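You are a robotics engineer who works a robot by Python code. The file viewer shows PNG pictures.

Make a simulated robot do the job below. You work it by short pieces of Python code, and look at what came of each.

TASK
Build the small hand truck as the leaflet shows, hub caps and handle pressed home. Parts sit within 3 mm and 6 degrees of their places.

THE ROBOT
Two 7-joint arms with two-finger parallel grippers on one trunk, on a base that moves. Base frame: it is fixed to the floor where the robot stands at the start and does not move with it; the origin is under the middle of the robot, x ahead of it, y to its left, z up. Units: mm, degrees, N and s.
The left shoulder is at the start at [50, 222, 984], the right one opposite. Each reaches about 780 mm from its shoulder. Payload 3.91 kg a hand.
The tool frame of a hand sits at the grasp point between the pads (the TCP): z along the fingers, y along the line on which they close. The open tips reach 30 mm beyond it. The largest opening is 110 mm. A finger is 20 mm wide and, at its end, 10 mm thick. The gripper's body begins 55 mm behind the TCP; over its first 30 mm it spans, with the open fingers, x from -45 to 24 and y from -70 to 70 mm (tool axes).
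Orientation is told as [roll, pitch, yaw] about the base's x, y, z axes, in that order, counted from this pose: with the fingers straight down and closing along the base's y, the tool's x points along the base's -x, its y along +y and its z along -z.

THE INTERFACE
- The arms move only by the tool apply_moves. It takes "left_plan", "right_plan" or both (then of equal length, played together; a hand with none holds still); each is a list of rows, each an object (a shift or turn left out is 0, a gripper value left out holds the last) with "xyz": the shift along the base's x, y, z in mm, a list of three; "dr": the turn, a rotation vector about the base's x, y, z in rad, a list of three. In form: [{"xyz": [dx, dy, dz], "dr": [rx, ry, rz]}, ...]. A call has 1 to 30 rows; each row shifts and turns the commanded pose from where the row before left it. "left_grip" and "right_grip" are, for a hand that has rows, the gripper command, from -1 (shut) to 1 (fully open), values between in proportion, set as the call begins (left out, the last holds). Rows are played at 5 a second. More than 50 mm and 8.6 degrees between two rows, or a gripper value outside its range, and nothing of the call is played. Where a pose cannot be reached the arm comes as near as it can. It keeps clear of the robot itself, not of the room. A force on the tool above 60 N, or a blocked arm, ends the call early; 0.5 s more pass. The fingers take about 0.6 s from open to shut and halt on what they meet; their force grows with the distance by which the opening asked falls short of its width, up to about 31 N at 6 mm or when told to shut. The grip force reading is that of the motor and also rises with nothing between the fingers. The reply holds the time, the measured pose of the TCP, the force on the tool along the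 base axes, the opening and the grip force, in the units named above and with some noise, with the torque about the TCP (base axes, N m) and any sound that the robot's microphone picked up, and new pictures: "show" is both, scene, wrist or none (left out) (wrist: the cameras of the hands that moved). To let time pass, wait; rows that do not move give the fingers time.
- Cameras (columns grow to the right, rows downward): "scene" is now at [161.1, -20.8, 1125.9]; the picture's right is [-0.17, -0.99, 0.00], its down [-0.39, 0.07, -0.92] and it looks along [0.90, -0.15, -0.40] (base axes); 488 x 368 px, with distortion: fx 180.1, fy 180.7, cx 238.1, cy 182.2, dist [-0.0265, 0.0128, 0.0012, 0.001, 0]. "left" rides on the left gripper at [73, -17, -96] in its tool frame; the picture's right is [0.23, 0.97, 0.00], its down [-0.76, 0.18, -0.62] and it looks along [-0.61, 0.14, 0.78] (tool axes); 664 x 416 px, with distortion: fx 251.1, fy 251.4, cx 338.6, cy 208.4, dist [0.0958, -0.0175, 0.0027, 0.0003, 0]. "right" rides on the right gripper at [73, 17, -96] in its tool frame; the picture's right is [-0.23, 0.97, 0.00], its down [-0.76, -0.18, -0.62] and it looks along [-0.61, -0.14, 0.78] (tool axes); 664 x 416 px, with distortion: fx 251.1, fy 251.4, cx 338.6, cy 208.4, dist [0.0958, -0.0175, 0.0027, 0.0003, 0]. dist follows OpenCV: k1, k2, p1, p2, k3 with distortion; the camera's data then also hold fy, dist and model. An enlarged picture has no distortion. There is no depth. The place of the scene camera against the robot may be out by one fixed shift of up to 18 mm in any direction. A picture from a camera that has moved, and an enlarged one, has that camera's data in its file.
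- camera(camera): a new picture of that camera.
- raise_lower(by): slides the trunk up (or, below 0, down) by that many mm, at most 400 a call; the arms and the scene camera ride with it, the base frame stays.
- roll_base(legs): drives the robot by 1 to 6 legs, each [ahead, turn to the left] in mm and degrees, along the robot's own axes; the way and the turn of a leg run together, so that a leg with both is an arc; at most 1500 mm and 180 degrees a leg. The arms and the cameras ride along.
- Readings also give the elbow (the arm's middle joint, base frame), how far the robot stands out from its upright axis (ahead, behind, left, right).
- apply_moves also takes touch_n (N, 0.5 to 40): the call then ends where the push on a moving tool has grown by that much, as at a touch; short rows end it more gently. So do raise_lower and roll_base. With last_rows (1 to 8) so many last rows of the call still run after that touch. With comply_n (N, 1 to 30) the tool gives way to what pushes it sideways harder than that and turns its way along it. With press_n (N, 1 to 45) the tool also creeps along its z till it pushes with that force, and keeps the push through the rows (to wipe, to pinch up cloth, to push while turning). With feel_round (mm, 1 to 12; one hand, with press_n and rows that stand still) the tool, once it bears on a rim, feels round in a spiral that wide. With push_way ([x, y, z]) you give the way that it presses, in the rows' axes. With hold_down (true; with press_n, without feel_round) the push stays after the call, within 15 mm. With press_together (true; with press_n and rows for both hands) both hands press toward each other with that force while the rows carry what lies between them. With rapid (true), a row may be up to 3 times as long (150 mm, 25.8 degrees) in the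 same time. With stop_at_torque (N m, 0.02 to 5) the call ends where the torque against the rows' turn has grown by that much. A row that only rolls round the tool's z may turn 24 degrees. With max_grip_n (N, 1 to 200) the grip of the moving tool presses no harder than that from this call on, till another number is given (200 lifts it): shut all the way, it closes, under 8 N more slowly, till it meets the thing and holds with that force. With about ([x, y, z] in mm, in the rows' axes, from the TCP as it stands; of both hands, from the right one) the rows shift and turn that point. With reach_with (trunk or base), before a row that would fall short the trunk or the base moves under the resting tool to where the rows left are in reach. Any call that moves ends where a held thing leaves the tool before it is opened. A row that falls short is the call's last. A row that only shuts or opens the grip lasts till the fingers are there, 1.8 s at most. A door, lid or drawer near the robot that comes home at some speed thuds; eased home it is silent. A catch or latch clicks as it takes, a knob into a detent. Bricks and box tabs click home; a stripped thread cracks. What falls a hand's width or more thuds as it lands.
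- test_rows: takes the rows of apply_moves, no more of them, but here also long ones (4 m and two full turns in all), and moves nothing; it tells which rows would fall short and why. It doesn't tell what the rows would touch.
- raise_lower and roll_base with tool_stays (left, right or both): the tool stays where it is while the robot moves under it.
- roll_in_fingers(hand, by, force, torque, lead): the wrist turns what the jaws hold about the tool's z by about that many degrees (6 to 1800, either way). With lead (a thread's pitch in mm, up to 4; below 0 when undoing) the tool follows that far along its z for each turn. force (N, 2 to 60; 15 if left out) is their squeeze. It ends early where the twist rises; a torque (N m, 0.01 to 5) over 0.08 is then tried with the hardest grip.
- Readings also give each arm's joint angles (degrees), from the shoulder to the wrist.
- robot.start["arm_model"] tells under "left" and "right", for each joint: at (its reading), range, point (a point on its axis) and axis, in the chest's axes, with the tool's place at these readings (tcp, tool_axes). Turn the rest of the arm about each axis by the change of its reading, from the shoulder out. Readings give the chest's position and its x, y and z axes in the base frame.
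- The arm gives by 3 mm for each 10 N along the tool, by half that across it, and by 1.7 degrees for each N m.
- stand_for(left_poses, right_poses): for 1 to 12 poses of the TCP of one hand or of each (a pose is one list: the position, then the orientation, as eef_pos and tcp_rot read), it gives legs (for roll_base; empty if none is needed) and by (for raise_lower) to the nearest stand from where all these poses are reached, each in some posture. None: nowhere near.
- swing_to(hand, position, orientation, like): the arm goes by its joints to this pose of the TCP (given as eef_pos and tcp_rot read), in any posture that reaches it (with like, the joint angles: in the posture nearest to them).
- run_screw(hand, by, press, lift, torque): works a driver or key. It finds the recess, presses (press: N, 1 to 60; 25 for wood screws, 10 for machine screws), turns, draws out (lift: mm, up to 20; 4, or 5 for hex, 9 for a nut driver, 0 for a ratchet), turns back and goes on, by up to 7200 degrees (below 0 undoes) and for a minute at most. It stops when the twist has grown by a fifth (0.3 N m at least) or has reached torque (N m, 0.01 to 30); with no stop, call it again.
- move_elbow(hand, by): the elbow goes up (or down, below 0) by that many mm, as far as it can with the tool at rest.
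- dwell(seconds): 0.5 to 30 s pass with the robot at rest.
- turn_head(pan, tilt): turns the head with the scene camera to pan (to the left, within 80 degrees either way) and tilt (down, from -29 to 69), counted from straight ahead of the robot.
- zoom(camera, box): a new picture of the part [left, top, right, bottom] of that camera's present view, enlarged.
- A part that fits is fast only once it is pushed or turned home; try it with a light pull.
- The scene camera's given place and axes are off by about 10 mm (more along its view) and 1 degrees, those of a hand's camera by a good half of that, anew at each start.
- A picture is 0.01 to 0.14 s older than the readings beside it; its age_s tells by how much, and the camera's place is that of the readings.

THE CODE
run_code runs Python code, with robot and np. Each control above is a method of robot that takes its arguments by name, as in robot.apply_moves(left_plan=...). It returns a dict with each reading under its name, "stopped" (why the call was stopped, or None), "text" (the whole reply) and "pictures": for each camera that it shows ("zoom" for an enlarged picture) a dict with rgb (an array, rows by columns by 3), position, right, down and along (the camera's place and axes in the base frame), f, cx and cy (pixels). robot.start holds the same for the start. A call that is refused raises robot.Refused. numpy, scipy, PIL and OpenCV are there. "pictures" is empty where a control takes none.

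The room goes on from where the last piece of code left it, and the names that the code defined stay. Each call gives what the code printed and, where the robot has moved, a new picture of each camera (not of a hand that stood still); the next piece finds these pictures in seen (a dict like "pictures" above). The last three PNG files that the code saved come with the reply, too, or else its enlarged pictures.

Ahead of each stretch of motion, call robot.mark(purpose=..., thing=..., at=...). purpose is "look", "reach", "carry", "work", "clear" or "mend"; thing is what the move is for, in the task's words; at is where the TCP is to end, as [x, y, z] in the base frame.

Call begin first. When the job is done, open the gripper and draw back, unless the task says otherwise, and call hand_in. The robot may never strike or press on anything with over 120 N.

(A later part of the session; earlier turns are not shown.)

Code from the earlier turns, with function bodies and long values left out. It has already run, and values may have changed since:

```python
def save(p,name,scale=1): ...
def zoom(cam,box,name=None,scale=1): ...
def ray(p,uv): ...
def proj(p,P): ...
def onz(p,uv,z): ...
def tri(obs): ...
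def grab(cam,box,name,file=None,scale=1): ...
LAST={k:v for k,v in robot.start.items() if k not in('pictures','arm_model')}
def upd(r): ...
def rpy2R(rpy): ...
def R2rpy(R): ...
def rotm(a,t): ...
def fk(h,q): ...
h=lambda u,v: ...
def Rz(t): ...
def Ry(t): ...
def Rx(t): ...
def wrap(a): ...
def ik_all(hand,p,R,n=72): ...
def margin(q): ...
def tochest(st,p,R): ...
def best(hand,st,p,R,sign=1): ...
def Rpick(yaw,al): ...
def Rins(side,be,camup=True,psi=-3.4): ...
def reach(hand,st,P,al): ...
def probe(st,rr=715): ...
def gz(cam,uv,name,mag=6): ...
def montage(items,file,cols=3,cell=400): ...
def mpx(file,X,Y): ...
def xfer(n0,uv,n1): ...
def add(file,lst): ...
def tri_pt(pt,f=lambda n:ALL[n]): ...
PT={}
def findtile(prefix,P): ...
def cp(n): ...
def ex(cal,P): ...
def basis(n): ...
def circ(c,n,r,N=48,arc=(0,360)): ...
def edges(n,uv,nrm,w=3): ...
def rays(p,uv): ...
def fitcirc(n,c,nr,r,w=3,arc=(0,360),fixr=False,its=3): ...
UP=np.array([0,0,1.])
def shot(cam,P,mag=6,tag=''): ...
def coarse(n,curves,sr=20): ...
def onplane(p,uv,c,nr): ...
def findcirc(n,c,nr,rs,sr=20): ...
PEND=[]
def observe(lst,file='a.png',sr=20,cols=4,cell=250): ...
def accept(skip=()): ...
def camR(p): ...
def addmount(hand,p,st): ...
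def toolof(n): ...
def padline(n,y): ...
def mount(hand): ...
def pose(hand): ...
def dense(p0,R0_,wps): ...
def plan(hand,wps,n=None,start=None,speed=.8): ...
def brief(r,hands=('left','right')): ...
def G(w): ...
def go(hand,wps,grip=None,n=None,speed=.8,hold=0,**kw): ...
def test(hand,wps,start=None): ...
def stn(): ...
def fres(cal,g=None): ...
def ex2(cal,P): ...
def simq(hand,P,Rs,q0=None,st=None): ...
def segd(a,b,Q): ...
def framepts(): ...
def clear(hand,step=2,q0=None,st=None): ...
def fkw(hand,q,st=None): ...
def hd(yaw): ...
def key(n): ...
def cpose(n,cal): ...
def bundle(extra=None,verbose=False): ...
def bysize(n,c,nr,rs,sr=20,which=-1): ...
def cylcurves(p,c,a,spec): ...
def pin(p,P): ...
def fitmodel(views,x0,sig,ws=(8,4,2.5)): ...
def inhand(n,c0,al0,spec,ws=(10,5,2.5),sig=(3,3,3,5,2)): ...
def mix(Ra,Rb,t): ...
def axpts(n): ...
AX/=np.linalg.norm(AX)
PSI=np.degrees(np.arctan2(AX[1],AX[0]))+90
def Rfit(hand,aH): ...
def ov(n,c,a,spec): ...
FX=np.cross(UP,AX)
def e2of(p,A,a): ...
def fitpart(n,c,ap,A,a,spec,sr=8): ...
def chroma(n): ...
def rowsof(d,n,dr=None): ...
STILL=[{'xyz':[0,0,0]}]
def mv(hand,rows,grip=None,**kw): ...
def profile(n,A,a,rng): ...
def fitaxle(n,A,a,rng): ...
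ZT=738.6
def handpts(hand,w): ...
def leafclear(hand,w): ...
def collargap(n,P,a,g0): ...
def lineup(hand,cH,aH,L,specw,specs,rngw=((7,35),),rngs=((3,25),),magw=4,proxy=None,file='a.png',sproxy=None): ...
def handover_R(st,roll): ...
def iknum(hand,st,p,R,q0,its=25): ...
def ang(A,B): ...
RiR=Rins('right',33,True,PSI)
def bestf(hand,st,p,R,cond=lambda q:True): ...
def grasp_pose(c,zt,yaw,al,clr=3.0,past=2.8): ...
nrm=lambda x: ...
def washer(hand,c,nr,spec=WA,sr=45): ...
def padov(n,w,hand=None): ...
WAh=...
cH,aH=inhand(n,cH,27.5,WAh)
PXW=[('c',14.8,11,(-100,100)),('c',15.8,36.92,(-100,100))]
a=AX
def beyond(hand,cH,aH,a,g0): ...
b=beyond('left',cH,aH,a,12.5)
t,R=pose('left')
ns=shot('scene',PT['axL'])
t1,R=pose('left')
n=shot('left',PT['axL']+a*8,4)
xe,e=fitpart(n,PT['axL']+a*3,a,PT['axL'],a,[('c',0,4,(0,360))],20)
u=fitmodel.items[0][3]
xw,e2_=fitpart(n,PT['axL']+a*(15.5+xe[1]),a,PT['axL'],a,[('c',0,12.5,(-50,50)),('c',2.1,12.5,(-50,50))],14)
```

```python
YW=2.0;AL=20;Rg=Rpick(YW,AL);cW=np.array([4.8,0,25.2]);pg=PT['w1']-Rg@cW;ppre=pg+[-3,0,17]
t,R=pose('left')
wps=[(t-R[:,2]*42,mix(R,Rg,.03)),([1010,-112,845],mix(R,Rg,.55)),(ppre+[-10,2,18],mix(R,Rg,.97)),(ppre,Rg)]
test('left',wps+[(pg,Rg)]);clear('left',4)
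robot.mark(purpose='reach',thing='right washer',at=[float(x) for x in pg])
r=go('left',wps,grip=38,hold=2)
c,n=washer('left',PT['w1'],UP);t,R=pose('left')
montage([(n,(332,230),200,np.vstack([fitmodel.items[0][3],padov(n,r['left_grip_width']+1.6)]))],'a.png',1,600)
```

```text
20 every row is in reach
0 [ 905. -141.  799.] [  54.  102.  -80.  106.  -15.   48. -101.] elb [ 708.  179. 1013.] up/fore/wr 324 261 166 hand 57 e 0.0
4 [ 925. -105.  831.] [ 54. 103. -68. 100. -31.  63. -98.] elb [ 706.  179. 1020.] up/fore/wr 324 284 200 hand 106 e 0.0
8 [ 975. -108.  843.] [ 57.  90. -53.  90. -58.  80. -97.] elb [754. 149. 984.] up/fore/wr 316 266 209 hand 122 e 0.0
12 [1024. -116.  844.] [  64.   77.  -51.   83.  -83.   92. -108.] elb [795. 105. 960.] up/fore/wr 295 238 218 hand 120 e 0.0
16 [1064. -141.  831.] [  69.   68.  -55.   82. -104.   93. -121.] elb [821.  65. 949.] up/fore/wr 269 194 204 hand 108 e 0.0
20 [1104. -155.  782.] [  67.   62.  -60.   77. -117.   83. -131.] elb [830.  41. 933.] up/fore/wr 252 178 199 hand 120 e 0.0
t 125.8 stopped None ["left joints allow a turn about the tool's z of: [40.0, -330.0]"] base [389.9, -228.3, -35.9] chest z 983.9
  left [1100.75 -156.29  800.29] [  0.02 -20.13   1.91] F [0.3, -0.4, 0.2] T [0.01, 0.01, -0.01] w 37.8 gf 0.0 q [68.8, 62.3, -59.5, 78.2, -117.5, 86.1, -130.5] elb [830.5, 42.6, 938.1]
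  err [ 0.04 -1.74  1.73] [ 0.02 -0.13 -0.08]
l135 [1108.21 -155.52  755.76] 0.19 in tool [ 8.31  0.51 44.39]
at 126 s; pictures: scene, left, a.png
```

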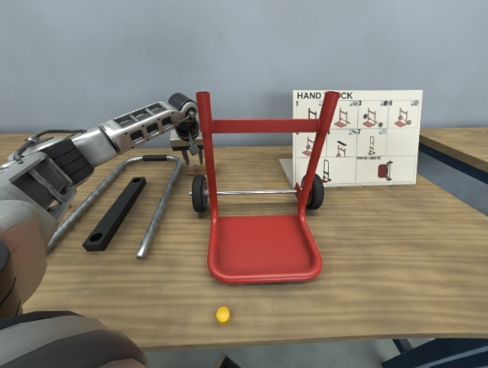

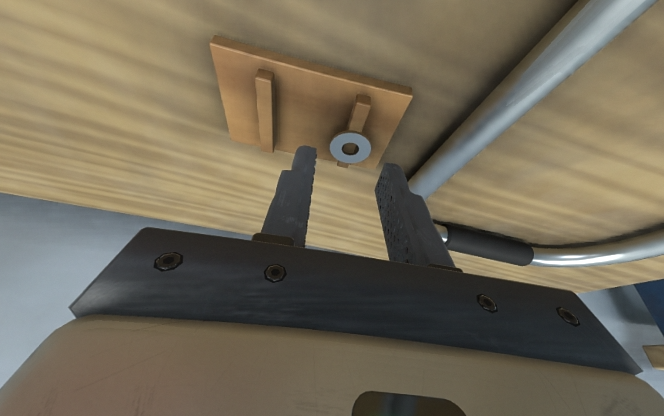

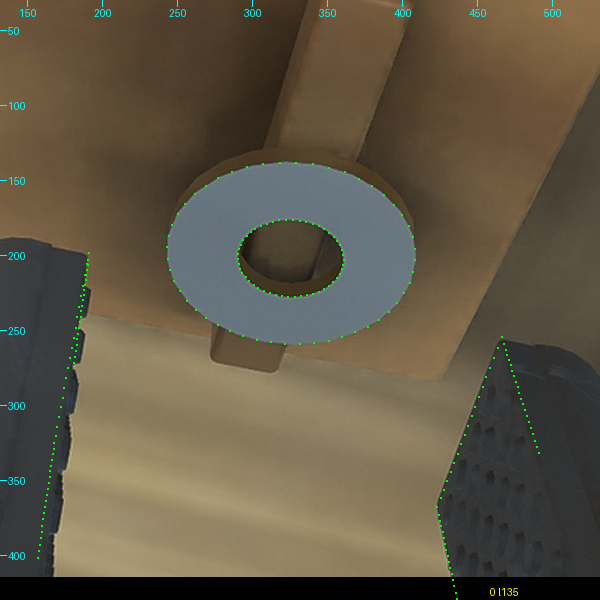

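```python
d=R@(R.T@(c-t)-cW)+[0,0,.8]
r=mv('left',rowsof([d[0],d[1],d[2]*.55],2)+rowsof([0,0,d[2]*.45],2),touch_n=3)
c,n=washer('left',c,UP,sr=20);t,R=pose('left');ct=R.T@(c-t)
if abs(ct[1])<1.8 and 2<ct[0]<8 and 22.5<ct[2]<27:
    r=mv('left',STILL,grip=0,max_grip_n=16)
    t,R=pose('left');n=shot('left',c,5);cH,aH=inhand(n,ct*[1,0,1],20,WAh);montage(fitmodel.items,'a.png',1,500)
st=stn();H=np.array([st[0],st[1],0])+Rz(st[2])@[400,-40,900]
Q=Rz(st[2])@Ry(-90);RL=Q@Rins('left',20,True,0);RR=Rz(st[2])@Rins('right',33,True,0);pH=H-RL@cH
print(H,pH)
wps=[(t+[-5,3,45],mix(R,RL,.02)),([960,-70,880],mix(R,RL,.3)),([790,-90,900],mix(R,RL,.6)),([700,-280,905],mix(R,RL,.9)),(pH,RL)]
test('left',wps);clear('left',1)
```

```text
t 127.0 stopped None ["left joints allow a turn about the tool's z of: [40.0, -330.0]"] base [389.9, -228.3, -35.9] chest z 983.9
  left [1104.9  -152.63  781.36] [  0.11 -20.15   2.08] F [0.2, -1.1, -0.4] T [0.01, 0.0, -0.03] w 37.8 gf 0.1 q [67.1, 61.7, -60.1, 76.4, -117.9, 83.4, -131.0] elb [830.5, 39.7, 932.7]
l136 [1107.17 -153.33  755.07] 0.19 in tool [ 6.95 -0.83 25.45]
t 128.0 stopped None ["left joints allow a turn about the tool's z of: [40.0, -330.0]"] base [389.9, -228.3, -35.9] chest z 983.9
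  left [1104.6  -154.32  782.2 ] [ -0.   -20.14   2.08] F [-0.8, 0.3, -0.3] T [-0.02, 0.03, -0.01] w 23.6 gf 14.8 q [67.1, 61.8, -60.0, 76.6, -117.9, 83.4, -130.9] elb [828.7, 39.7, 930.9]
in hand [ 6.11 -0.1  25.22 20.11 -1.56] 0.11368465743442373
[ 692.26 -497.55  900.  ] [ 705.05 -474.97  899.9 ]
24 left hand would fall short: row 15, 16, 17, 18, 19 (row 15: joint 4 at its end (1 is at the shoulder); short by 29.0 mm and 3.0 degrees; another posture of the arm reaches the last pose; with reach_with the robot looks for a place from which the rows are in reach)
0 [1105. -154.  782.] [  67.   62.  -60.   77. -118.   83. -131.] elb [830.  41. 932.] up/fore/wr 252 179 199 hand 121 e 0.0
1 [1104. -154.  800.] [  69.   62.  -59.   77. -117.   85. -131.] elb [831.  42. 938.] up/fore/wr 253 180 200 hand 121 e 0.0
2 [1097. -150.  832.] [  71.   65.  -57.   79. -113.   88. -133.] elb [828.  50. 947.] up/fore/wr 259 187 201 hand 117 e 0.0
3 [1076. -132.  849.] [  69.   71.  -54.   85. -105.   87. -134.] elb [811.  82. 955.] up/fore/wr 280 203 207 hand 113 e 0.0
4 [1049. -111.  860.] [  65.   80.  -51.   91.  -95.   84. -135.] elb [786. 117. 967.] up/fore/wr 301 216 216 hand 117 e 0.0
5 [1019.  -91.  868.] [  62.   89.  -50.   97.  -85.   79. -137.] elb [755. 148. 986.] up/fore/wr 316 228 217 hand 124 e 0.0
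6 [987. -75. 875.] [  60.   99.  -52.  103.  -75.   72. -141.] elb [ 720.  172. 1010.] up/fore/wr 323 243 216 hand 138 e 0.0
7 [952. -70. 881.] [  61.  107.  -56.  108.  -64.   67. -146.] elb [ 686.  188. 1029.] up/fore/wr 325 255 212 hand 118 e 0.0
8 [916. -72. 887.] [  64.  114.  -61.  114.  -55.   63. -151.] elb [ 654.  199. 1039.] up/fore/wr 325 263 206 hand 93 e 0.0
9 [880. -74. 892.] [  67.  120.  -66.  120.  -48.   61. -155.] elb [ 623.  206. 1043.] up/fore/wr 325 271 203 hand 79 e 0.0
10 [844. -79. 895.] [  71.  125.  -70.  125.  -42.   61. -159.] elb [ 593.  211. 1040.] up/fore/wr 325 280 203 hand 76 e 0.0
11 [809. -85. 899.] [  76.  130.  -75.  130.  -36.   61. -163.] elb [ 564.  214. 1033.] up/fore/wr 325 290 207 hand 82 e 0.0
12 [782. -94. 901.] [  80.  134.  -80.  133.  -31.   61. -167.] elb [ 545.  215. 1022.] up/fore/wr 325 295 209 hand 95 e 0.0
13 [ 756. -119.  902.] [  82.  135.  -84.  139.  -28.   58. -169.] elb [ 538.  216. 1013.] up/fore/wr 325 284 198 hand 105 e 0.0
14 [ 737. -150.  903.] [  83.  133.  -87.  144.  -27.   52. -169.] elb [ 547.  217. 1006.] up/fore/wr 325 265 183 hand 115 e 0.0
15 [ 722. -183.  904.] [  84.  129.  -91.  144.  -26.   45. -168.] elb [ 569.  218. 1001.] up/fore/wr 325 249 167 hand 105 e 27.8
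16 [ 710. -217.  905.] [  85.  122.  -95.  144.  -26.   36. -169.] elb [603. 215. 994.] up/fore/wr 325 225 154 hand 99 e 52.2
17 [ 702. -253.  905.] [  87.  112. -100.  144.  -25.   26. -171.] elb [651. 205. 986.] up/fore/wr 325 191 143 hand 96 e 62.2
18 [ 700. -289.  905.] [  99.  101. -115.  144.  -24.   16. -172.] elb [707. 181. 970.] up/fore/wr 324 152 128 hand 89 e 51.1
19 [ 700. -326.  905.] [  58.   88.  -76.  144.   -2.    7. -172.] elb [760. 143. 972.] up/fore/wr 314 124 115 hand 79 e 30.1
20 [ 700. -362.  904.] [  67.   77.  -83.  144.  -24.    1. -172.] elb [795. 104. 952.] up/fore/wr 294 116 114 hand 76 e 0.0
21 [ 701. -399.  903.] [  70.   68.  -87.  139.  -25.   -3. -171.] elb [820.  63. 940.] up/fore/wr 268 102 103 hand 73 e 0.0
22 [ 703. -435.  902.] [  70.   59.  -86.  134.  -26.   -5. -171.] elb [836.  24. 927.] up/fore/wr 239 88 103 hand 69 e 0.0
23 [ 704. -462.  900.] [  69.   53.  -85.  129.  -26.   -6. -171.] elb [843.  -5. 916.] up/fore/wr 216 76 111 hand 66 e 0.0
24 [ 705. -475.  900.] [  69.   50.  -85.  126.  -26.   -6. -171.] elb [845. -17. 910.] up/fore/wr 205 71 116 hand 65 e 0.0
at 128 s; pictures: scene, left, a.png
```

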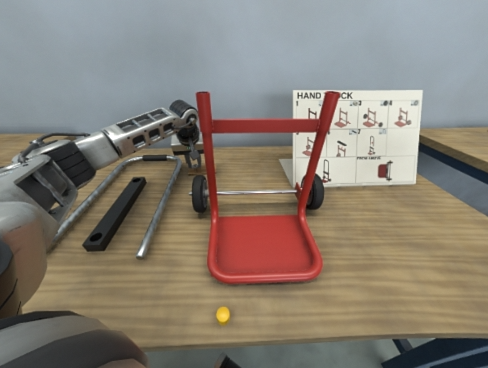

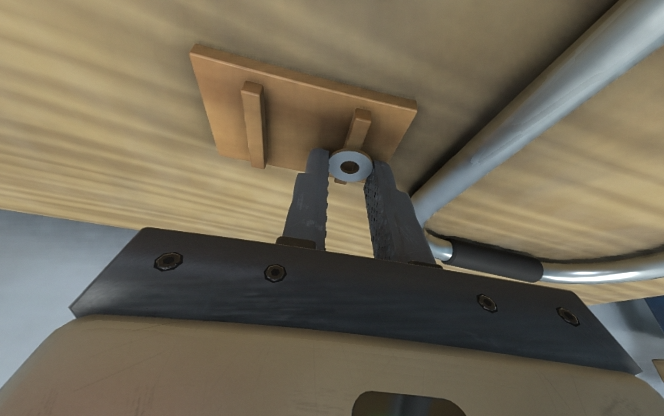

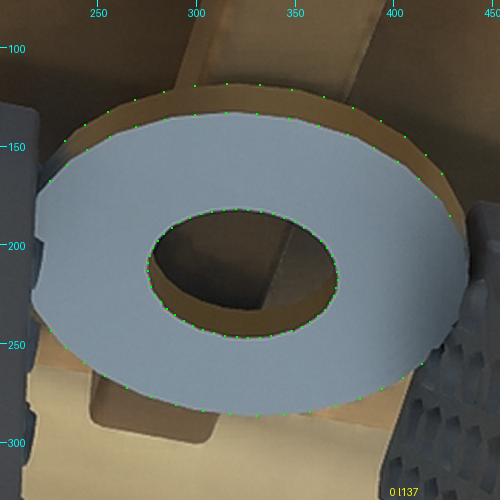

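```python
sN=(335,-224,-4.3,984);qL0=np.array(LAST['left_joint angles']);qR0=np.array(LAST['right_joint angles'])
RiL=Rins('left',20,True,PSI)
for roll,yaw,Hrel in((-45,-15,[350,-50,890]),(-30,-20,[350,-50,890]),(-60,-15,[370,-50,890])):
    H=np.array([sN[0],sN[1],0])+Rz(sN[2])@Hrel;Q=Rz(sN[2]+yaw)@Ry(roll);RL=Q@Rins('left',20,True,0);RR=Q@Ry(90)@Rins('right',33,True,0)
    print('---',roll,yaw,H,ang(R,RL));P1=np.array([900,-60,885.]);R1=mix(R,RL,.45)
    plan('left',[(t+[-5,3,45],R),(P1,R1)]);q_=simq('left',plan.P,plan.R)[-1][0]
    for f in np.linspace(0,1,10): q_=simq('left',[P1],[R1],q_,tuple(np.array(st)*(1-f)+np.array(sN)*f))[0][0]
    plan('left',[([760,-130,895],mix(R,RL,.75)),(H-RL@cH,RL)],start=(P1,R1));clear('left',4,q_,sN)
    qH=bestf('right',sN,H-RR@cW,RR,lambda q:q[1]<90);plan.P=[H-RR@cW];plan.R=[RR];clear('right',1,qH,sN)
print('ins',bestf('right',sN,PT['axR']+AX*8-RiR@cW,RiR,lambda q:q[1]<90))
for yaw in(20,45,70):
    Rg_=Rpick(yaw,22);print('capR',yaw,bestf('right',sN,PT['capR']-Rg_@[2,0,22],Rg_))
for f in np.linspace(0,1,6): print(fkw('right',qR0+(np.array([60,70,-60,115,-45,50,-40])-qR0)*f)[0])
```

```text
--- -45 -15 [ 680.27 -300.1   890.  ] 92.47200063683819
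0 [900. -60. 885.] [  76.   40.  -52.   72.  -84.   94. -128.] elb [650. 153. 939.] up/fore/wr 428 269 213 hand 107 e 0.0
4 [ 791. -105.  894.] [  61.   51.  -43.  101.  -69.   81. -107.] elb [596. 204. 900.] up/fore/wr 480 269 190 hand 63 e 0.0
8 [ 709. -207.  894.] [ 48.  48. -43. 120. -69.  56. -89.] elb [582. 194. 857.] up/fore/wr 482 232 165 hand 79 e 0.0
11 [ 687. -275.  892.] [ 47.  39. -50. 123. -80.  44. -79.] elb [599. 155. 829.] up/fore/wr 455 201 161 hand 79 e 0.0
0 [ 679. -325.  897.] [ 64.  60. -62. 119. -47.  55.  -7.] elb [ 502. -708.  919.] up/fore/wr 419 153 147 hand 53 e 0.0
--- -30 -20 [ 680.27 -300.1   890.  ] 94.88554364733461
0 [900. -60. 885.] [  79.   35.  -53.   65.  -86.  101. -126.] elb [663. 133. 947.] up/fore/wr 406 262 210 hand 107 e 0.0
4 [ 791. -104.  894.] [  64.   46.  -44.   95.  -68.   92. -100.] elb [617. 183. 902.] up/fore/wr 462 254 183 hand 61 e 0.0
8 [ 711. -207.  894.] [ 52.  43. -43. 113. -65.  69. -80.] elb [603. 172. 854.] up/fore/wr 463 209 152 hand 64 e 0.0
11 [ 689. -276.  892.] [ 49.  34. -48. 115. -72.  57. -72.] elb [614. 134. 828.] up/fore/wr 431 173 146 hand 61 e 0.0
0 [ 678. -325.  895.] [ 42.  52. -38. 119. -53.  61.   9.] elb [ 490. -687.  852.] up/fore/wr 420 157 149 hand 43 e 0.0
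--- -60 -15 [ 700.21 -301.6   890.  ] 90.38084045648773
0 [900. -60. 885.] [  75.   43.  -52.   76.  -83.   88. -133.] elb [640. 166. 935.] up/fore/wr 442 276 215 hand 104 e 0.0
4 [ 791. -102.  894.] [  59.   55.  -43.  105.  -68.   74. -117.] elb [581. 217. 902.] up/fore/wr 489 280 197 hand 68 e 0.0
8 [ 720. -207.  894.] [  47.   50.  -44.  121.  -69.   50. -104.] elb [575. 201. 857.] up/fore/wr 487 237 162 hand 82 e 0.0
11 [ 706. -276.  891.] [ 46.  39. -51. 120. -78.  39. -98.] elb [596. 156. 826.] up/fore/wr 458 196 146 hand 70 e 0.0
0 [ 697. -326.  898.] [ 67.  59. -62. 120. -57.  53. -10.] elb [ 508. -706.  927.] up/fore/wr 414 153 144 hand 53 e 0.0
ins [  87.31   41.55 -107.18   39.23  -19.34   85.92 -103.4 ]
capR 20 [ 101.09   13.99 -106.07  132.89 -113.8    75.43  -80.48]
capR 45 [  89.61   23.93  -97.73  133.88 -115.61   74.41 -115.38]
capR 70 [  91.26   28.82  -98.91  130.87 -105.9    63.81 -148.78]
[ 620.33 -775.38  845.68]
[ 521.61 -826.11  874.76]
[ 466.9  -820.62  857.92]
[ 488.8  -773.67  830.26]
[ 563.64 -693.65  836.98]
[ 632.56 -584.07  883.49]
at 128 s; pictures: none, as the robot has not moved
```

```python
roll,yaw,Hrel=-45,-15,np.array([345,-50,915.])
H=np.array([sN[0],sN[1],0])+Rz(sN[2])@Hrel;Q=Rz(sN[2]+yaw)@Ry(roll);RL=Q@Rins('left',20,True,0);RR=Q@Ry(90)@Rins('right',33,True,0)
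robot.mark(purpose='carry',thing='right washer',at=[float(x) for x in H-RL@cH])
P1=np.array([880,-50,895.]);R1=mix(R,RL,.45)
r=go('left',[(t+[-5,3,45],R),(P1,R1)])
st=stn();pw=np.array([st[0],st[1],0])+Rz(st[2])@[325,-175,945];RW=Rz(st[2]-sN[2])@RR
qs=[q for q in ik_all('right',*tochest(st,pw,RW)) if q[5]>0 and q[1]<100];qW=min(qs,key=lambda q:abs(q[0]-70));print(pw,qW)
for f in np.linspace(0,1,11):
    p_,R_=fkw('right',qR0+(qW-qR0)*f);W=handpts('right',110)@R_.T+p_;print(p_.round(),W[:,2].min().round(),W[:,0].max().round())
```

```text
t 130.8 stopped None ["left joints allow a turn about the tool's z of: [50.0, -350.0]"] base [389.9, -228.3, -35.9] chest z 983.7
  left [879.93 -49.2  896.25] [-31.31   6.42  14.76] F [-0.2, 0.1, 0.7] T [0.0, 0.01, 0.04] w 23.5 gf 14.6 q [69.0, 117.8, -62.4, 116.0, -52.9, 72.9, -129.7] elb [629.7, 205.8, 1036.3]
  err [-0.07  0.8   1.25] [ 0.08 -0.03  0.07]
[ 552.45 -562.93  945.  ] [ 64.31  78.52 -54.57 119.15 -29.54  68.29 -16.74]
[ 620. -775.  845.] 820.0 692.0
[ 576. -798.  878.] 847.0 643.0
[ 534. -807.  899.] 862.0 596.0
[ 501. -804.  908.] 866.0 558.0
[ 481. -790.  909.] 862.0 534.0
[ 475. -768.  906.] 854.0 526.0
[ 483. -739.  905.] 848.0 533.0
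[ 500. -703.  908.] 848.0 550.0
[ 521. -661.  917.] 856.0 572.0
[ 540. -613.  930.] 868.0 591.0
[ 552. -563.  945.] 882.0 608.0
at 131 s; pictures: scene, left
```

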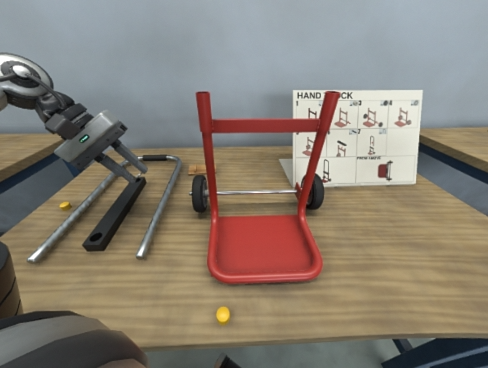

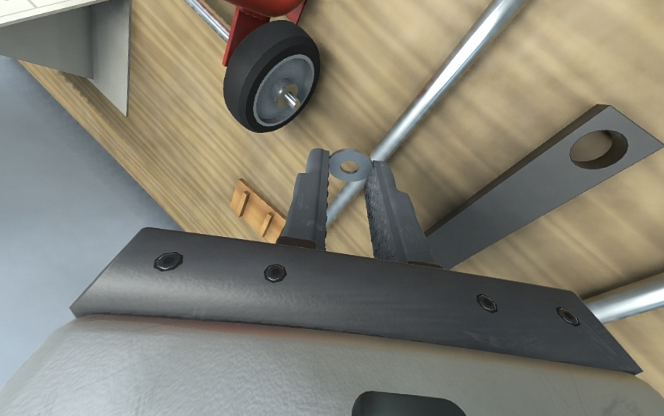

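```python
robot.mark(purpose='reach',thing='right washer',at=[float(x) for x in H-RR@cW])
r=upd(robot.swing_to(hand='right',position=[float(x) for x in pw],orientation=[float(x) for x in R2rpy(RW)],like=[float(x) for x in qW]));brief(r,['right'])
r=upd(robot.roll_base(legs=[[0,31.6],[-54,0]],tool_stays='left'));brief(r)
r=upd(robot.turn_head(pan=-8,tilt=36));print(r['head pan, tilt'])
st=stn();H=np.array([st[0],st[1],0])+Rz(st[2])@Hrel;Q=Rz(st[2]+yaw)@Ry(roll);RL=Q@Rins('left',20,True,0);RR=Q@Ry(90)@Rins('right',33,True,0)
cWR=np.array([7.6,0,27.0]);nH=RL@aH
tL,R1=pose('left');wl=[([765,-130,912],mix(R1,RL,.55)),(H-RL@cH,RL)];wr=[(H+nH*22-RR@cWR,RR)]
test('left',wl);clear('left',3);test('right',wr);clear('right',3)
```

```text
t 135.3 stopped None [] base [389.9, -228.3, -35.9] chest z 983.3
  right [ 552.2  -561.95  944.38] [-61.3   36.4  171.41] F [-0.4, 0.9, -0.8] T [0.01, -0.03, -0.02] w 110.1 gf 0.1 q [62.0, 78.2, -51.8, 119.4, -30.3, 68.3, -15.8] elb [196.1, -714.8, 957.5]
t 141.4 stopped None [] base [336.0, -223.7, -5.0] chest z 983.3
  left [881.16 -48.99 897.15] [-31.21   6.37  14.71] F [-0.2, 0.0, 0.2] T [0.04, -0.02, -0.03] w 23.5 gf 14.7 q [78.5, 47.0, -56.7, 79.7, -78.2, 91.9, -125.3] elb [637.0, 176.4, 952.2]
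  right [ 646.52 -428.85  943.54] [ -61.19   36.52 -157.16] F [0.1, -0.4, 0.2] T [0.0, 0.02, 0.01] w 110.1 gf 0.0 q [61.6, 77.9, -51.4, 119.0, -30.5, 68.8, -16.0] elb [417.5, -745.0, 957.7]
[-8.0, 36.1]
11 every row is in reach
0 [881. -49. 897.] [  79.   47.  -57.   79.  -78.   92. -125.] elb [638. 178. 951.] up/fore/wr 449 278 220 hand 108 e 0.0
3 [813. -86. 907.] [  70.   54.  -51.   96.  -66.   83. -112.] elb [607. 207. 932.] up/fore/wr 474 274 199 hand 73 e 0.0
6 [ 747. -153.  913.] [ 61.  57. -48. 113. -59.  65. -99.] elb [588. 217. 909.] up/fore/wr 483 252 173 hand 64 e 0.0
9 [ 697. -245.  917.] [ 58.  48. -54. 123. -68.  45. -83.] elb [609. 186. 881.] up/fore/wr 465 211 158 hand 72 e 0.0
11 [ 684. -281.  917.] [ 58.  43. -58. 124. -75.  38. -76.] elb [623. 164. 871.] up/fore/wr 448 197 162 hand 80 e 0.0
4 every row is in reach
0 [ 648. -428.  942.] [ 61.  78. -52. 119. -31.  69. -16.] elb [ 418. -745.  957.] up/fore/wr 464 236 192 hand 88 e 0.0
3 [ 663. -366.  924.] [ 63.  67. -56. 121. -41.  60.  -8.] elb [ 468. -729.  933.] up/fore/wr 444 187 168 hand 64 e 0.0
4 [ 666. -354.  921.] [ 63.  65. -57. 122. -43.  58.  -6.] elb [ 478. -724.  929.] up/fore/wr 438 178 164 hand 60 e 0.0
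at 143 s; pictures: scene, right
```

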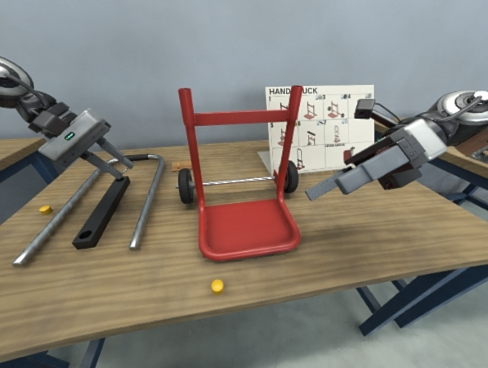

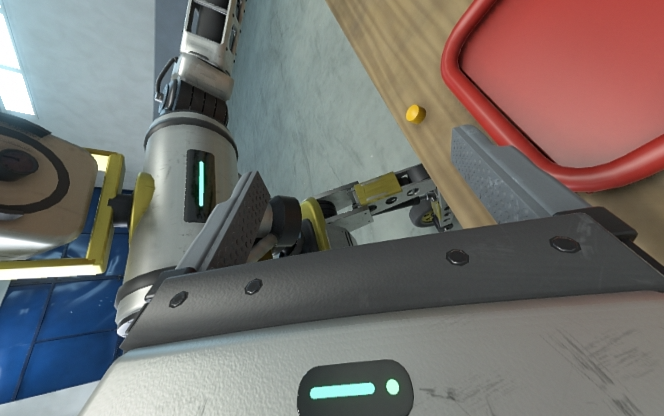

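```python
rl=plan('left',wl,n=12);rr=plan('right',wr,n=12)
print(robot.test_rows(left_plan=rl+STILL*3,right_plan=rr+rowsof(-nH*20,3))['text'])
r=upd(robot.apply_moves(left_plan=rl+STILL*2,right_plan=rr+STILL*2,right_grip=G(37)));brief(r)
tL,RL_=pose('left');n=shot('left',tL+RL_@cH,5);cH,aH=inhand(n,cH,20,WAh);it=fitmodel.items
nH=RL_@aH;cF=tL+RL_@(cH+2.1*aH)
c,n=washer('right',cF,nH,WAh);print(c-cF);t,R=pose('right');print('axis in right tool',R.T@-nH)
montage(it+[(n,(332,230),200,np.vstack([fitmodel.items[0][3],padov(n,r['right_grip_width']+1.6)]))],'a.png',2,560)
```

```text
every row is in reach
t 145.7 stopped None ["left joints allow a turn about the tool's z of: [100.0, -360.0]", "right joints allow a turn about the tool's z of: [190.0, -180.0]"] base [336.3, -223.8, -5.0] chest z 983.6
  left [ 683.92 -281.04  914.46] [-70.9   41.77   7.34] F [-0.2, 0.3, -0.5] T [-0.02, 0.0, 0.01] w 23.5 gf 14.8 q [57.8, 42.9, -58.1, 124.4, -75.6, 38.3, -75.1] elb [623.5, 164.7, 871.0]
  right [ 665.73 -354.87  921.53] [ -61.17   36.37 -157.05] F [0.0, 0.1, -0.3] T [0.0, -0.01, 0.01] w 36.9 gf 0.0 q [63.3, 64.7, -56.2, 121.7, -42.9, 58.5, -6.1] elb [477.8, -724.9, 932.8]
in hand [ 6.07 -0.12 25.08 20.17 -1.61] 0.11952378859948755
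r139 [ 678.9  -307.34  912.24] 0.2 in tool [19.19  3.84 46.22]
[ 2.55  0.47 -0.19]
axis in right tool [0.57 0.   0.82]
at 146 s; pictures: scene, right, left, a.png
```

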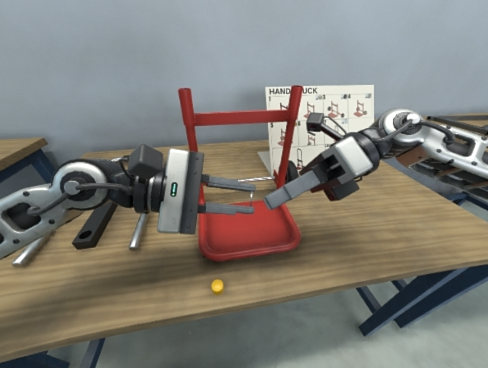

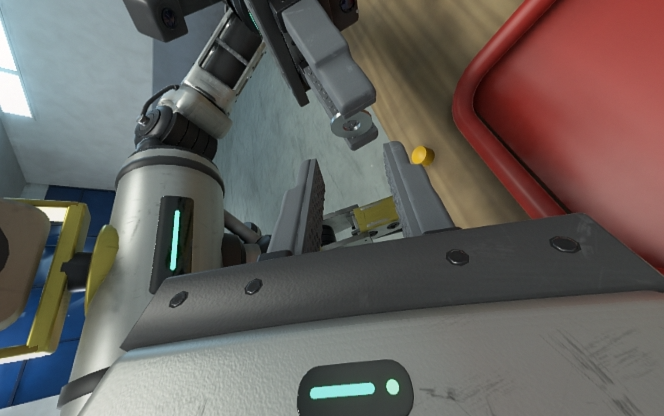

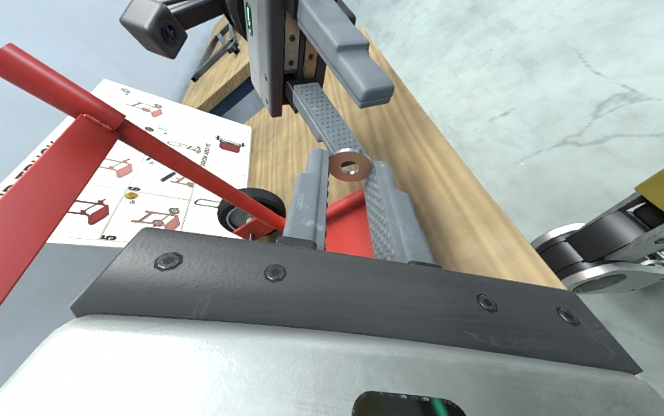

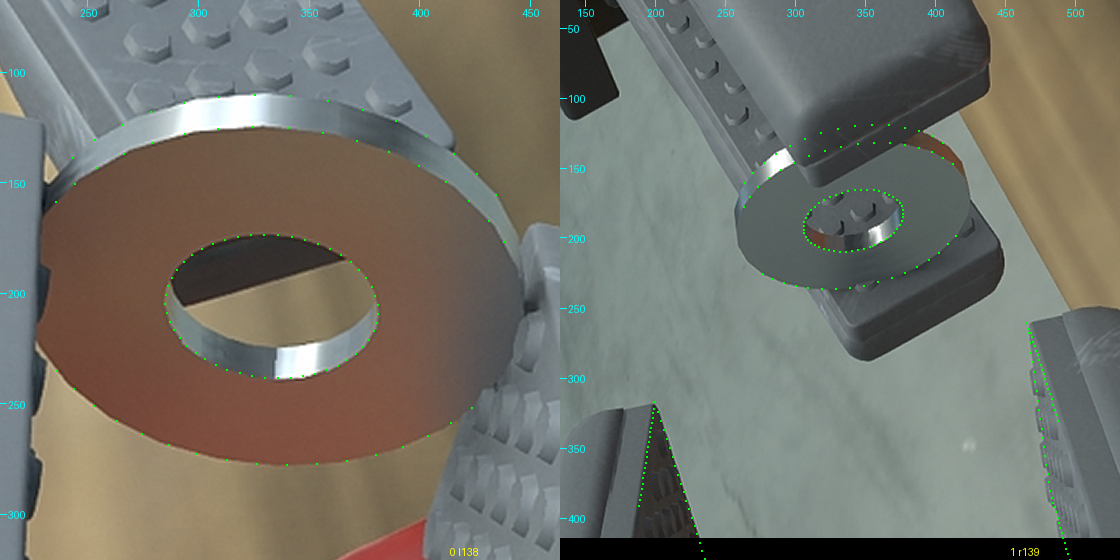

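```python
cWR=np.array([7.6,0,26.7]);d=R@(R.T@(c-t)-cWR);da=(d@nH)*nH
r=mv('right',rowsof(d-da*.45,2)+rowsof(da*.45,2)+STILL,touch_n=3)
c,n=washer('right',c,nH,WAh,sr=20);t,R=pose('right');ct=R.T@(c-t)
nl=shot('left',c,4)
montage([(n,(332,208),200,np.vstack([fitmodel.items[0][3],padov(n,r['right_grip_width']+1.6)])),(nl,(332,208),208)],'a.png',2,560)
```

```text
t 147.3 stopped None ["right joints allow a turn about the tool's z of: [230.0, -190.0]"] base [336.3, -223.8, -5.0] chest z 983.6
  right [ 675.24 -333.05  917.11] [ -61.12   36.45 -157.19] F [0.0, -0.6, 0.6] T [0.02, 0.03, -0.03] w 36.9 gf 0.0 q [64.6, 60.0, -58.0, 120.3, -46.5, 56.7, -3.2] elb [504.0, -713.1, 921.7]
r140 [ 678.24 -305.73  911.07] 0.19 in tool [ 7.16 -0.41 27.22]
at 147 s; pictures: scene, right, a.png
```

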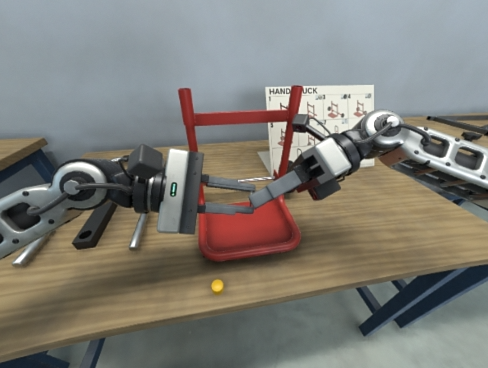

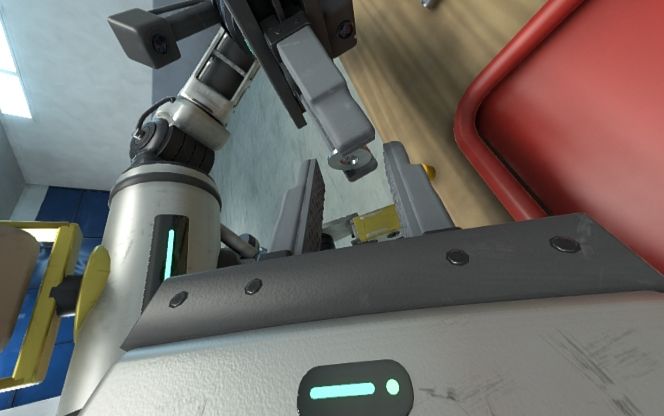

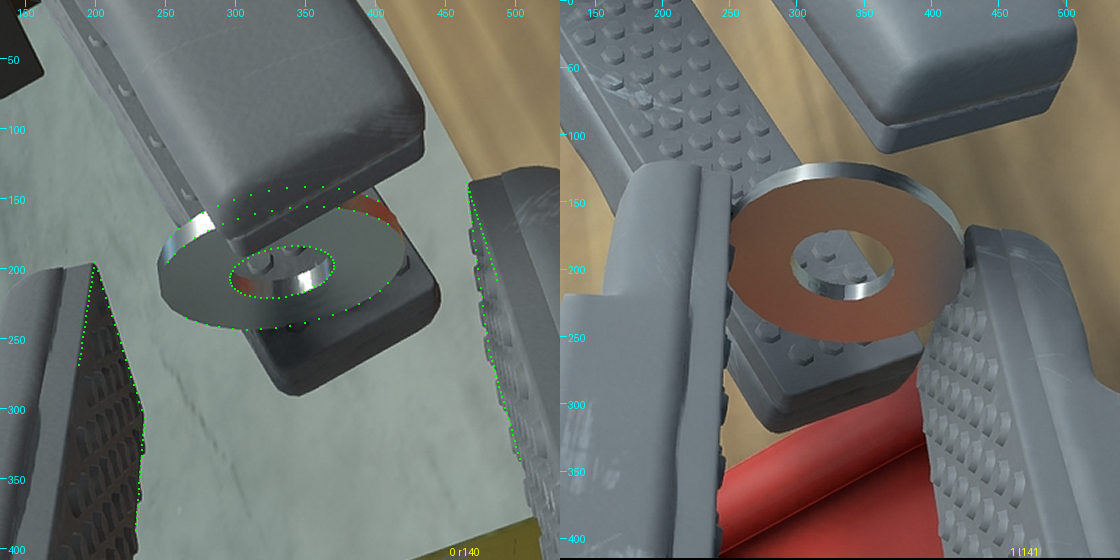

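```python
r=mv('right',rowsof(R@[0,-.3,.6],1),grip=0,max_grip_n=16);print(r['left_force'])
t,R=pose('right');n=shot('right',c,5);cR,aR=inhand(n,ct*[1,0,1],34.8,WAh);montage(fitmodel.items,'a.png',1,500)
```

```text
t 148.4 stopped None ["right joints allow a turn about the tool's z of: [230.0, -190.0]"] base [336.3, -223.8, -5.0] chest z 983.6
  right [ 674.67 -333.53  919.45] [ -61.59   36.12 -157.44] F [0.0, 0.4, 0.0] T [-0.03, 0.01, -0.02] w 23.9 gf 15.4 q [64.6, 59.8, -58.1, 120.3, -46.5, 56.6, -2.9] elb [502.6, -713.4, 925.4]
[-0.4, 0.2, -0.4]
in hand [ 7.03  0.05 26.49 34.75 -0.11] 0.17436614948853849
at 148 s; pictures: scene, right, a.png
```

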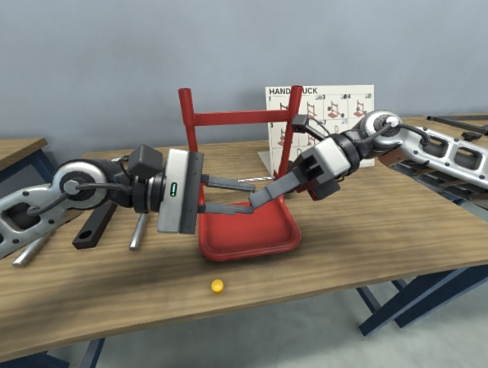

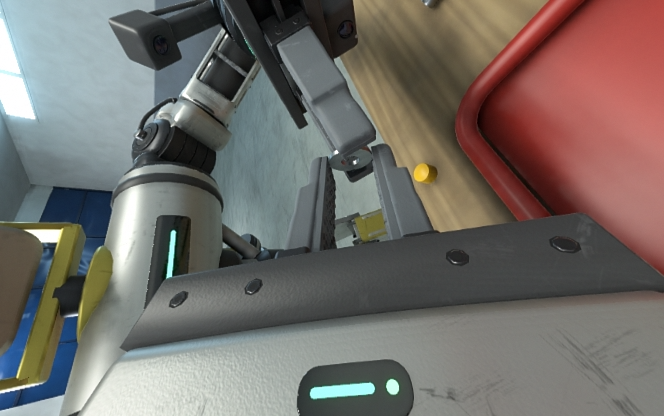

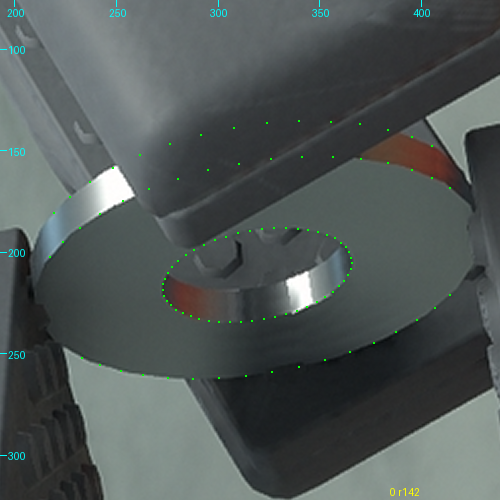

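```python
tL,RL_=pose('left')
robot.mark(purpose='clear',thing='right washer',at=[float(x) for x in tL-nH*40])
r=mv('left',STILL*2+plan('left',[(tL-nH*40,RL_)]),grip=38)
t,R=pose('right');n=shot('right',t+R@cR,5);cR,aR=inhand(n,cR,34.8,WAh);print(r['right_grip_width'])
FR=('axL','axR','postL','postR')
def track(apply=True,rims=True):
    global AX,FX,PSI
    M=[];m=[];C=(PT['axL']+PT['axR'])/2;items=[]
    for s0 in(95,215):
        n=shot('scene',PT['axL']+AX*(s0+20));xa,sc,e2=fitaxle(n,PT['axL'],AX,((s0,s0+40),));items+=fitmodel.items
        M.append([e2@FX,0,(e2@FX)*(s0+20-178.8)/100]);m.append(xa[0]-.1);print('axle',xa,round(sc,1))
    for A,a,sg in((PT['axL'],AX,1),(PT['axR'],-AX,-1)):
        k='postL' if sg>0 else 'postR';n=shot('scene',PT[k]-[0,0,170]);p=cp(n);e2=e2of(p,PT[k],-UP)
        x,e=fitmodel([(n,lambda p,x:cylcurves(p,PT[k]+e2*x[0],-UP,[('s',120,190,x[1],(1,-1))]))],[0,9.3],[9,1],ws=(9,4,2));items+=fitmodel.items;print(k,x,round(e,2))
        M.append([e2@FX,e2@AX,e2@np.cross(UP,PT[k]-C)/100]);m.append(x[0])
    x=np.linalg.lstsq(np.array(M),m,rcond=None)[0];print('frame moved fwd,right,deg',x[0].round(2),x[1].round(2),np.degrees(x[2]/100).round(2),'res',np.array(M)@x-m)
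    montage(items,'t.png',4,250)
    if apply:
        for k in FR: PT[k]=C+Rz(np.degrees(x[2]/100))@(PT[k]-C)+FX*x[0]+AX*x[1]
        AX=PT['axR']-PT['axL'];AX[2]=0;AX/=np.linalg.norm(AX);FX=np.cross(UP,AX);PSI=np.degrees(np.arctan2(AX[1],AX[0]))+90
track()
Ri=Rfit('right',aR);pi_=PT['axR']+AX*9-Ri@(cR+2.1*aR)+[0,0,1]
wr=[([715,-490,910],mix(R,Ri,.35)),(pi_+AX*22+[-55,0,35],mix(R,Ri,.88)),(pi_+AX*10+[-6,0,5],Ri),(pi_,Ri)]
test('right',wr+[(pi_-AX*22,Ri)]);clear('right',2)
observe([('scene','capL')],'b.png');PEND.clear()
YL=25;RgL=Rpick(YL,27);pgL=grasp_pose(PT['capL'],ZT,YL,27,2.6,2.8);ppL=pgL+[-3,-1,26]
tL,RL_=pose('left');wl=[([790,-20,895],mix(RL_,RgL,.55)),(ppL+[-12,-12,22],mix(RL_,RgL,.97)),(ppL,RgL)]
test('left',wl+[(pgL,RgL)]);clear('left',3)
```

```text
t 150.1 stopped None ["left joints allow a turn about the tool's z of: [90.0, -360.0]"] base [336.3, -223.8, -5.0] chest z 983.6
  left [ 697.41 -243.32  915.01] [-70.89  41.87   7.38] F [0.9, -0.3, 0.5] T [0.0, 0.0, 0.0] w 37.4 gf 0.1 q [53.8, 48.3, -52.0, 123.0, -65.8, 42.9, -84.7] elb [600.5, 186.1, 870.4]
in hand [ 7.03  0.05 26.49 34.81 -0.11] 0.11873320037831495
23.8
axle [-0.25  0.    4.95] 2.2
axle [-0.05  0.    4.95] 5.2
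postL [-0.65  9.25] 0.18
postR [-0.68  9.41] 0.12
frame moved fwd,right,deg 0.36 0.82 -0.23 res [-0.01  0.07 -0.06  0.07]
13 every row is in reach
0 [ 675. -334.  919.] [ 64.  60. -58. 120. -46.  57.  -3.] elb [ 498. -713.  923.] up/fore/wr 423 161 153 hand 52 e 0.0
2 [ 680. -387.  918.] [ 62.  67. -54. 116. -41.  65. -15.] elb [ 468. -728.  931.] up/fore/wr 443 184 152 hand 51 e 0.0
4 [ 700. -457.  914.] [ 60.  70. -51. 106. -38.  76. -30.] elb [ 451. -735.  937.] up/fore/wr 452 221 157 hand 63 e 0.0
6 [ 732. -517.  901.] [ 61.  68. -50.  92. -41.  86. -46.] elb [ 461. -731.  934.] up/fore/wr 447 257 175 hand 66 e 0.0
8 [ 778. -562.  866.] [ 62.  61. -51.  74. -49.  93. -64.] elb [ 492. -716.  921.] up/fore/wr 427 284 193 hand 92 e 0.0
10 [ 835. -575.  827.] [ 66.  49. -52.  54. -58.  96. -82.] elb [ 543. -683.  911.] up/fore/wr 378 284 196 hand 97 e 0.0
12 [ 876. -545.  802.] [ 69.  39. -54.  43. -62.  94. -90.] elb [ 581. -647.  908.] up/fore/wr 326 246 168 hand 65 e 0.0
13 [ 876. -533.  802.] [ 68.  39. -54.  46. -62.  92. -88.] elb [ 579. -647.  904.] up/fore/wr 328 236 156 hand 52 e 0.0
0 s148capL [ 9.32 12.07  0.  ] [np.float64(24.97)] 0.51
18 every row is in reach
0 [ 697. -243.  915.] [ 53.  49. -52. 123. -66.  43. -85.] elb [600. 188. 869.] up/fore/wr 471 216 160 hand 73 e 0.0
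3 [ 719. -177.  913.] [ 60.  58. -50. 122. -64.  57. -86.] elb [584. 220. 909.] up/fore/wr 486 249 177 hand 84 e 0.0
6 [753. -95. 905.] [ 67.  64. -51. 116. -68.  74. -93.] elb [569. 238. 939.] up/fore/wr 492 282 213 hand 90 e 0.0
9 [795. -10. 894.] [  73.   66.  -53.  108.  -79.   87. -103.] elb [562. 245. 955.] up/fore/wr 494 311 260 hand 148 e 0.0
12 [850.  83. 872.] [  74.   67.  -57.   97.  -94.   91. -119.] elb [561. 246. 958.] up/fore/wr 494 346 324 hand 240 e 0.0
15 [911. 167. 833.] [  73.   64.  -62.   84. -112.   84. -133.] elb [571. 238. 951.] up/fore/wr 492 377 377 hand 305 e 0.0
18 [938. 195. 773.] [  68.   61.  -65.   77. -120.   73. -135.] elb [580. 229. 932.] up/fore/wr 489 385 385 hand 321 e 0.0
at 150 s; pictures: scene, left, t.png, b.png
```

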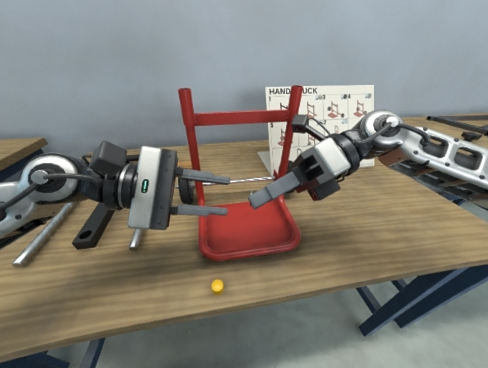

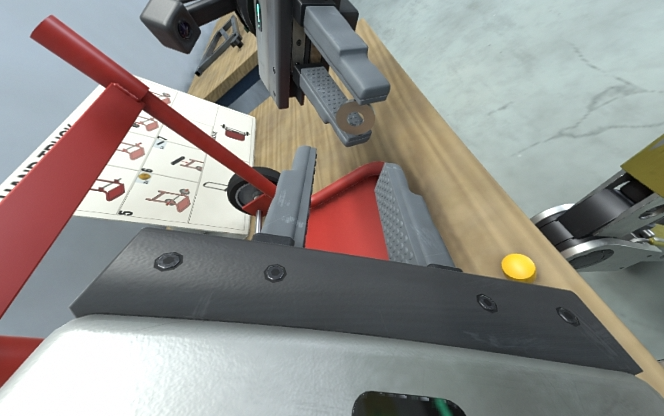

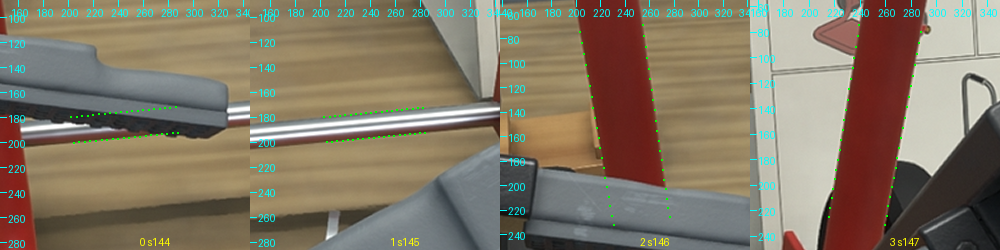

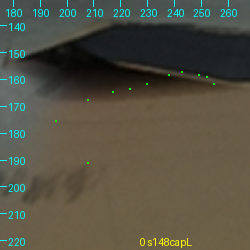

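```python
robot.mark(purpose='carry',thing='right washer',at=[float(x) for x in pi_-AX*22])
rl=plan('left',wl,n=17);rr=plan('right',wr,n=17)
r=upd(robot.apply_moves(left_plan=rl+STILL*2,right_plan=rr+STILL*2));brief(r)
track()
t,R=pose('right');n=shot('right',t+R@cR,5);cR,aR=inhand(n,cR,34.8,WAh)
WAs=[('c',2.1,5.33,(0,360)),('c',2.1,12.5,(0,360)),('c',0,12.5,(-90,90))]
off,gap=lineup('right',cR,aR,2.1,WAh,WAs,magw=3,proxy=PXW+[('s',3,13,5,(1,-1))],sproxy=[('s',110,170,5,(1,-1))])
```

```text
t 154.3 stopped None ["left joints allow a turn about the tool's z of: [40.0, -330.0]", "right joints allow a turn about the tool's z of: [270.0, -80.0]"] base [336.3, -223.8, -5.0] chest z 983.4
  left [936.17 194.36 803.23] [ -0.29 -26.73  24.91] F [0.0, -0.6, -0.4] T [-0.02, -0.02, -0.03] w 37.4 gf 0.0 q [70.6, 61.6, -63.2, 77.9, -119.3, 77.7, -136.0] elb [580.8, 231.2, 939.9]
  right [ 872.9  -554.7   802.21] [ -0.01  55.56 -94.04] F [0.1, -0.1, 0.3] T [0.03, -0.02, -0.06] w 23.8 gf 15.1 q [69.1, 39.8, -54.1, 41.6, -61.5, 95.0, -91.0] elb [578.8, -649.2, 909.4]
axle [0.1  0.   4.95] 6.3
axle [-0.03  0.    4.98] 5.2
postL [0.15 9.29] 0.02
postR [0.1 9.4] 0.18
frame moved fwd,right,deg 0.07 -0.14 0.05 res [-0.01  0.06 -0.05  0.05]
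in hand [ 6.99  0.02 26.56 34.73 -0.12] 0.12660786659740222
r154 axle [0.89 1.48] 0.22 part [-0.03  0.04] 0.18
s155 axle [ 2.91 -7.87] 0.28 part [-2.01 -0.28] 0.16
offset fwd,up [-3.38 -3.7 ] by readings [-2.16  1.48] gap 9.7 tilt fwd,up [-0.06  0.29]
at 154 s; pictures: scene, right, left, t.png, a.png
```

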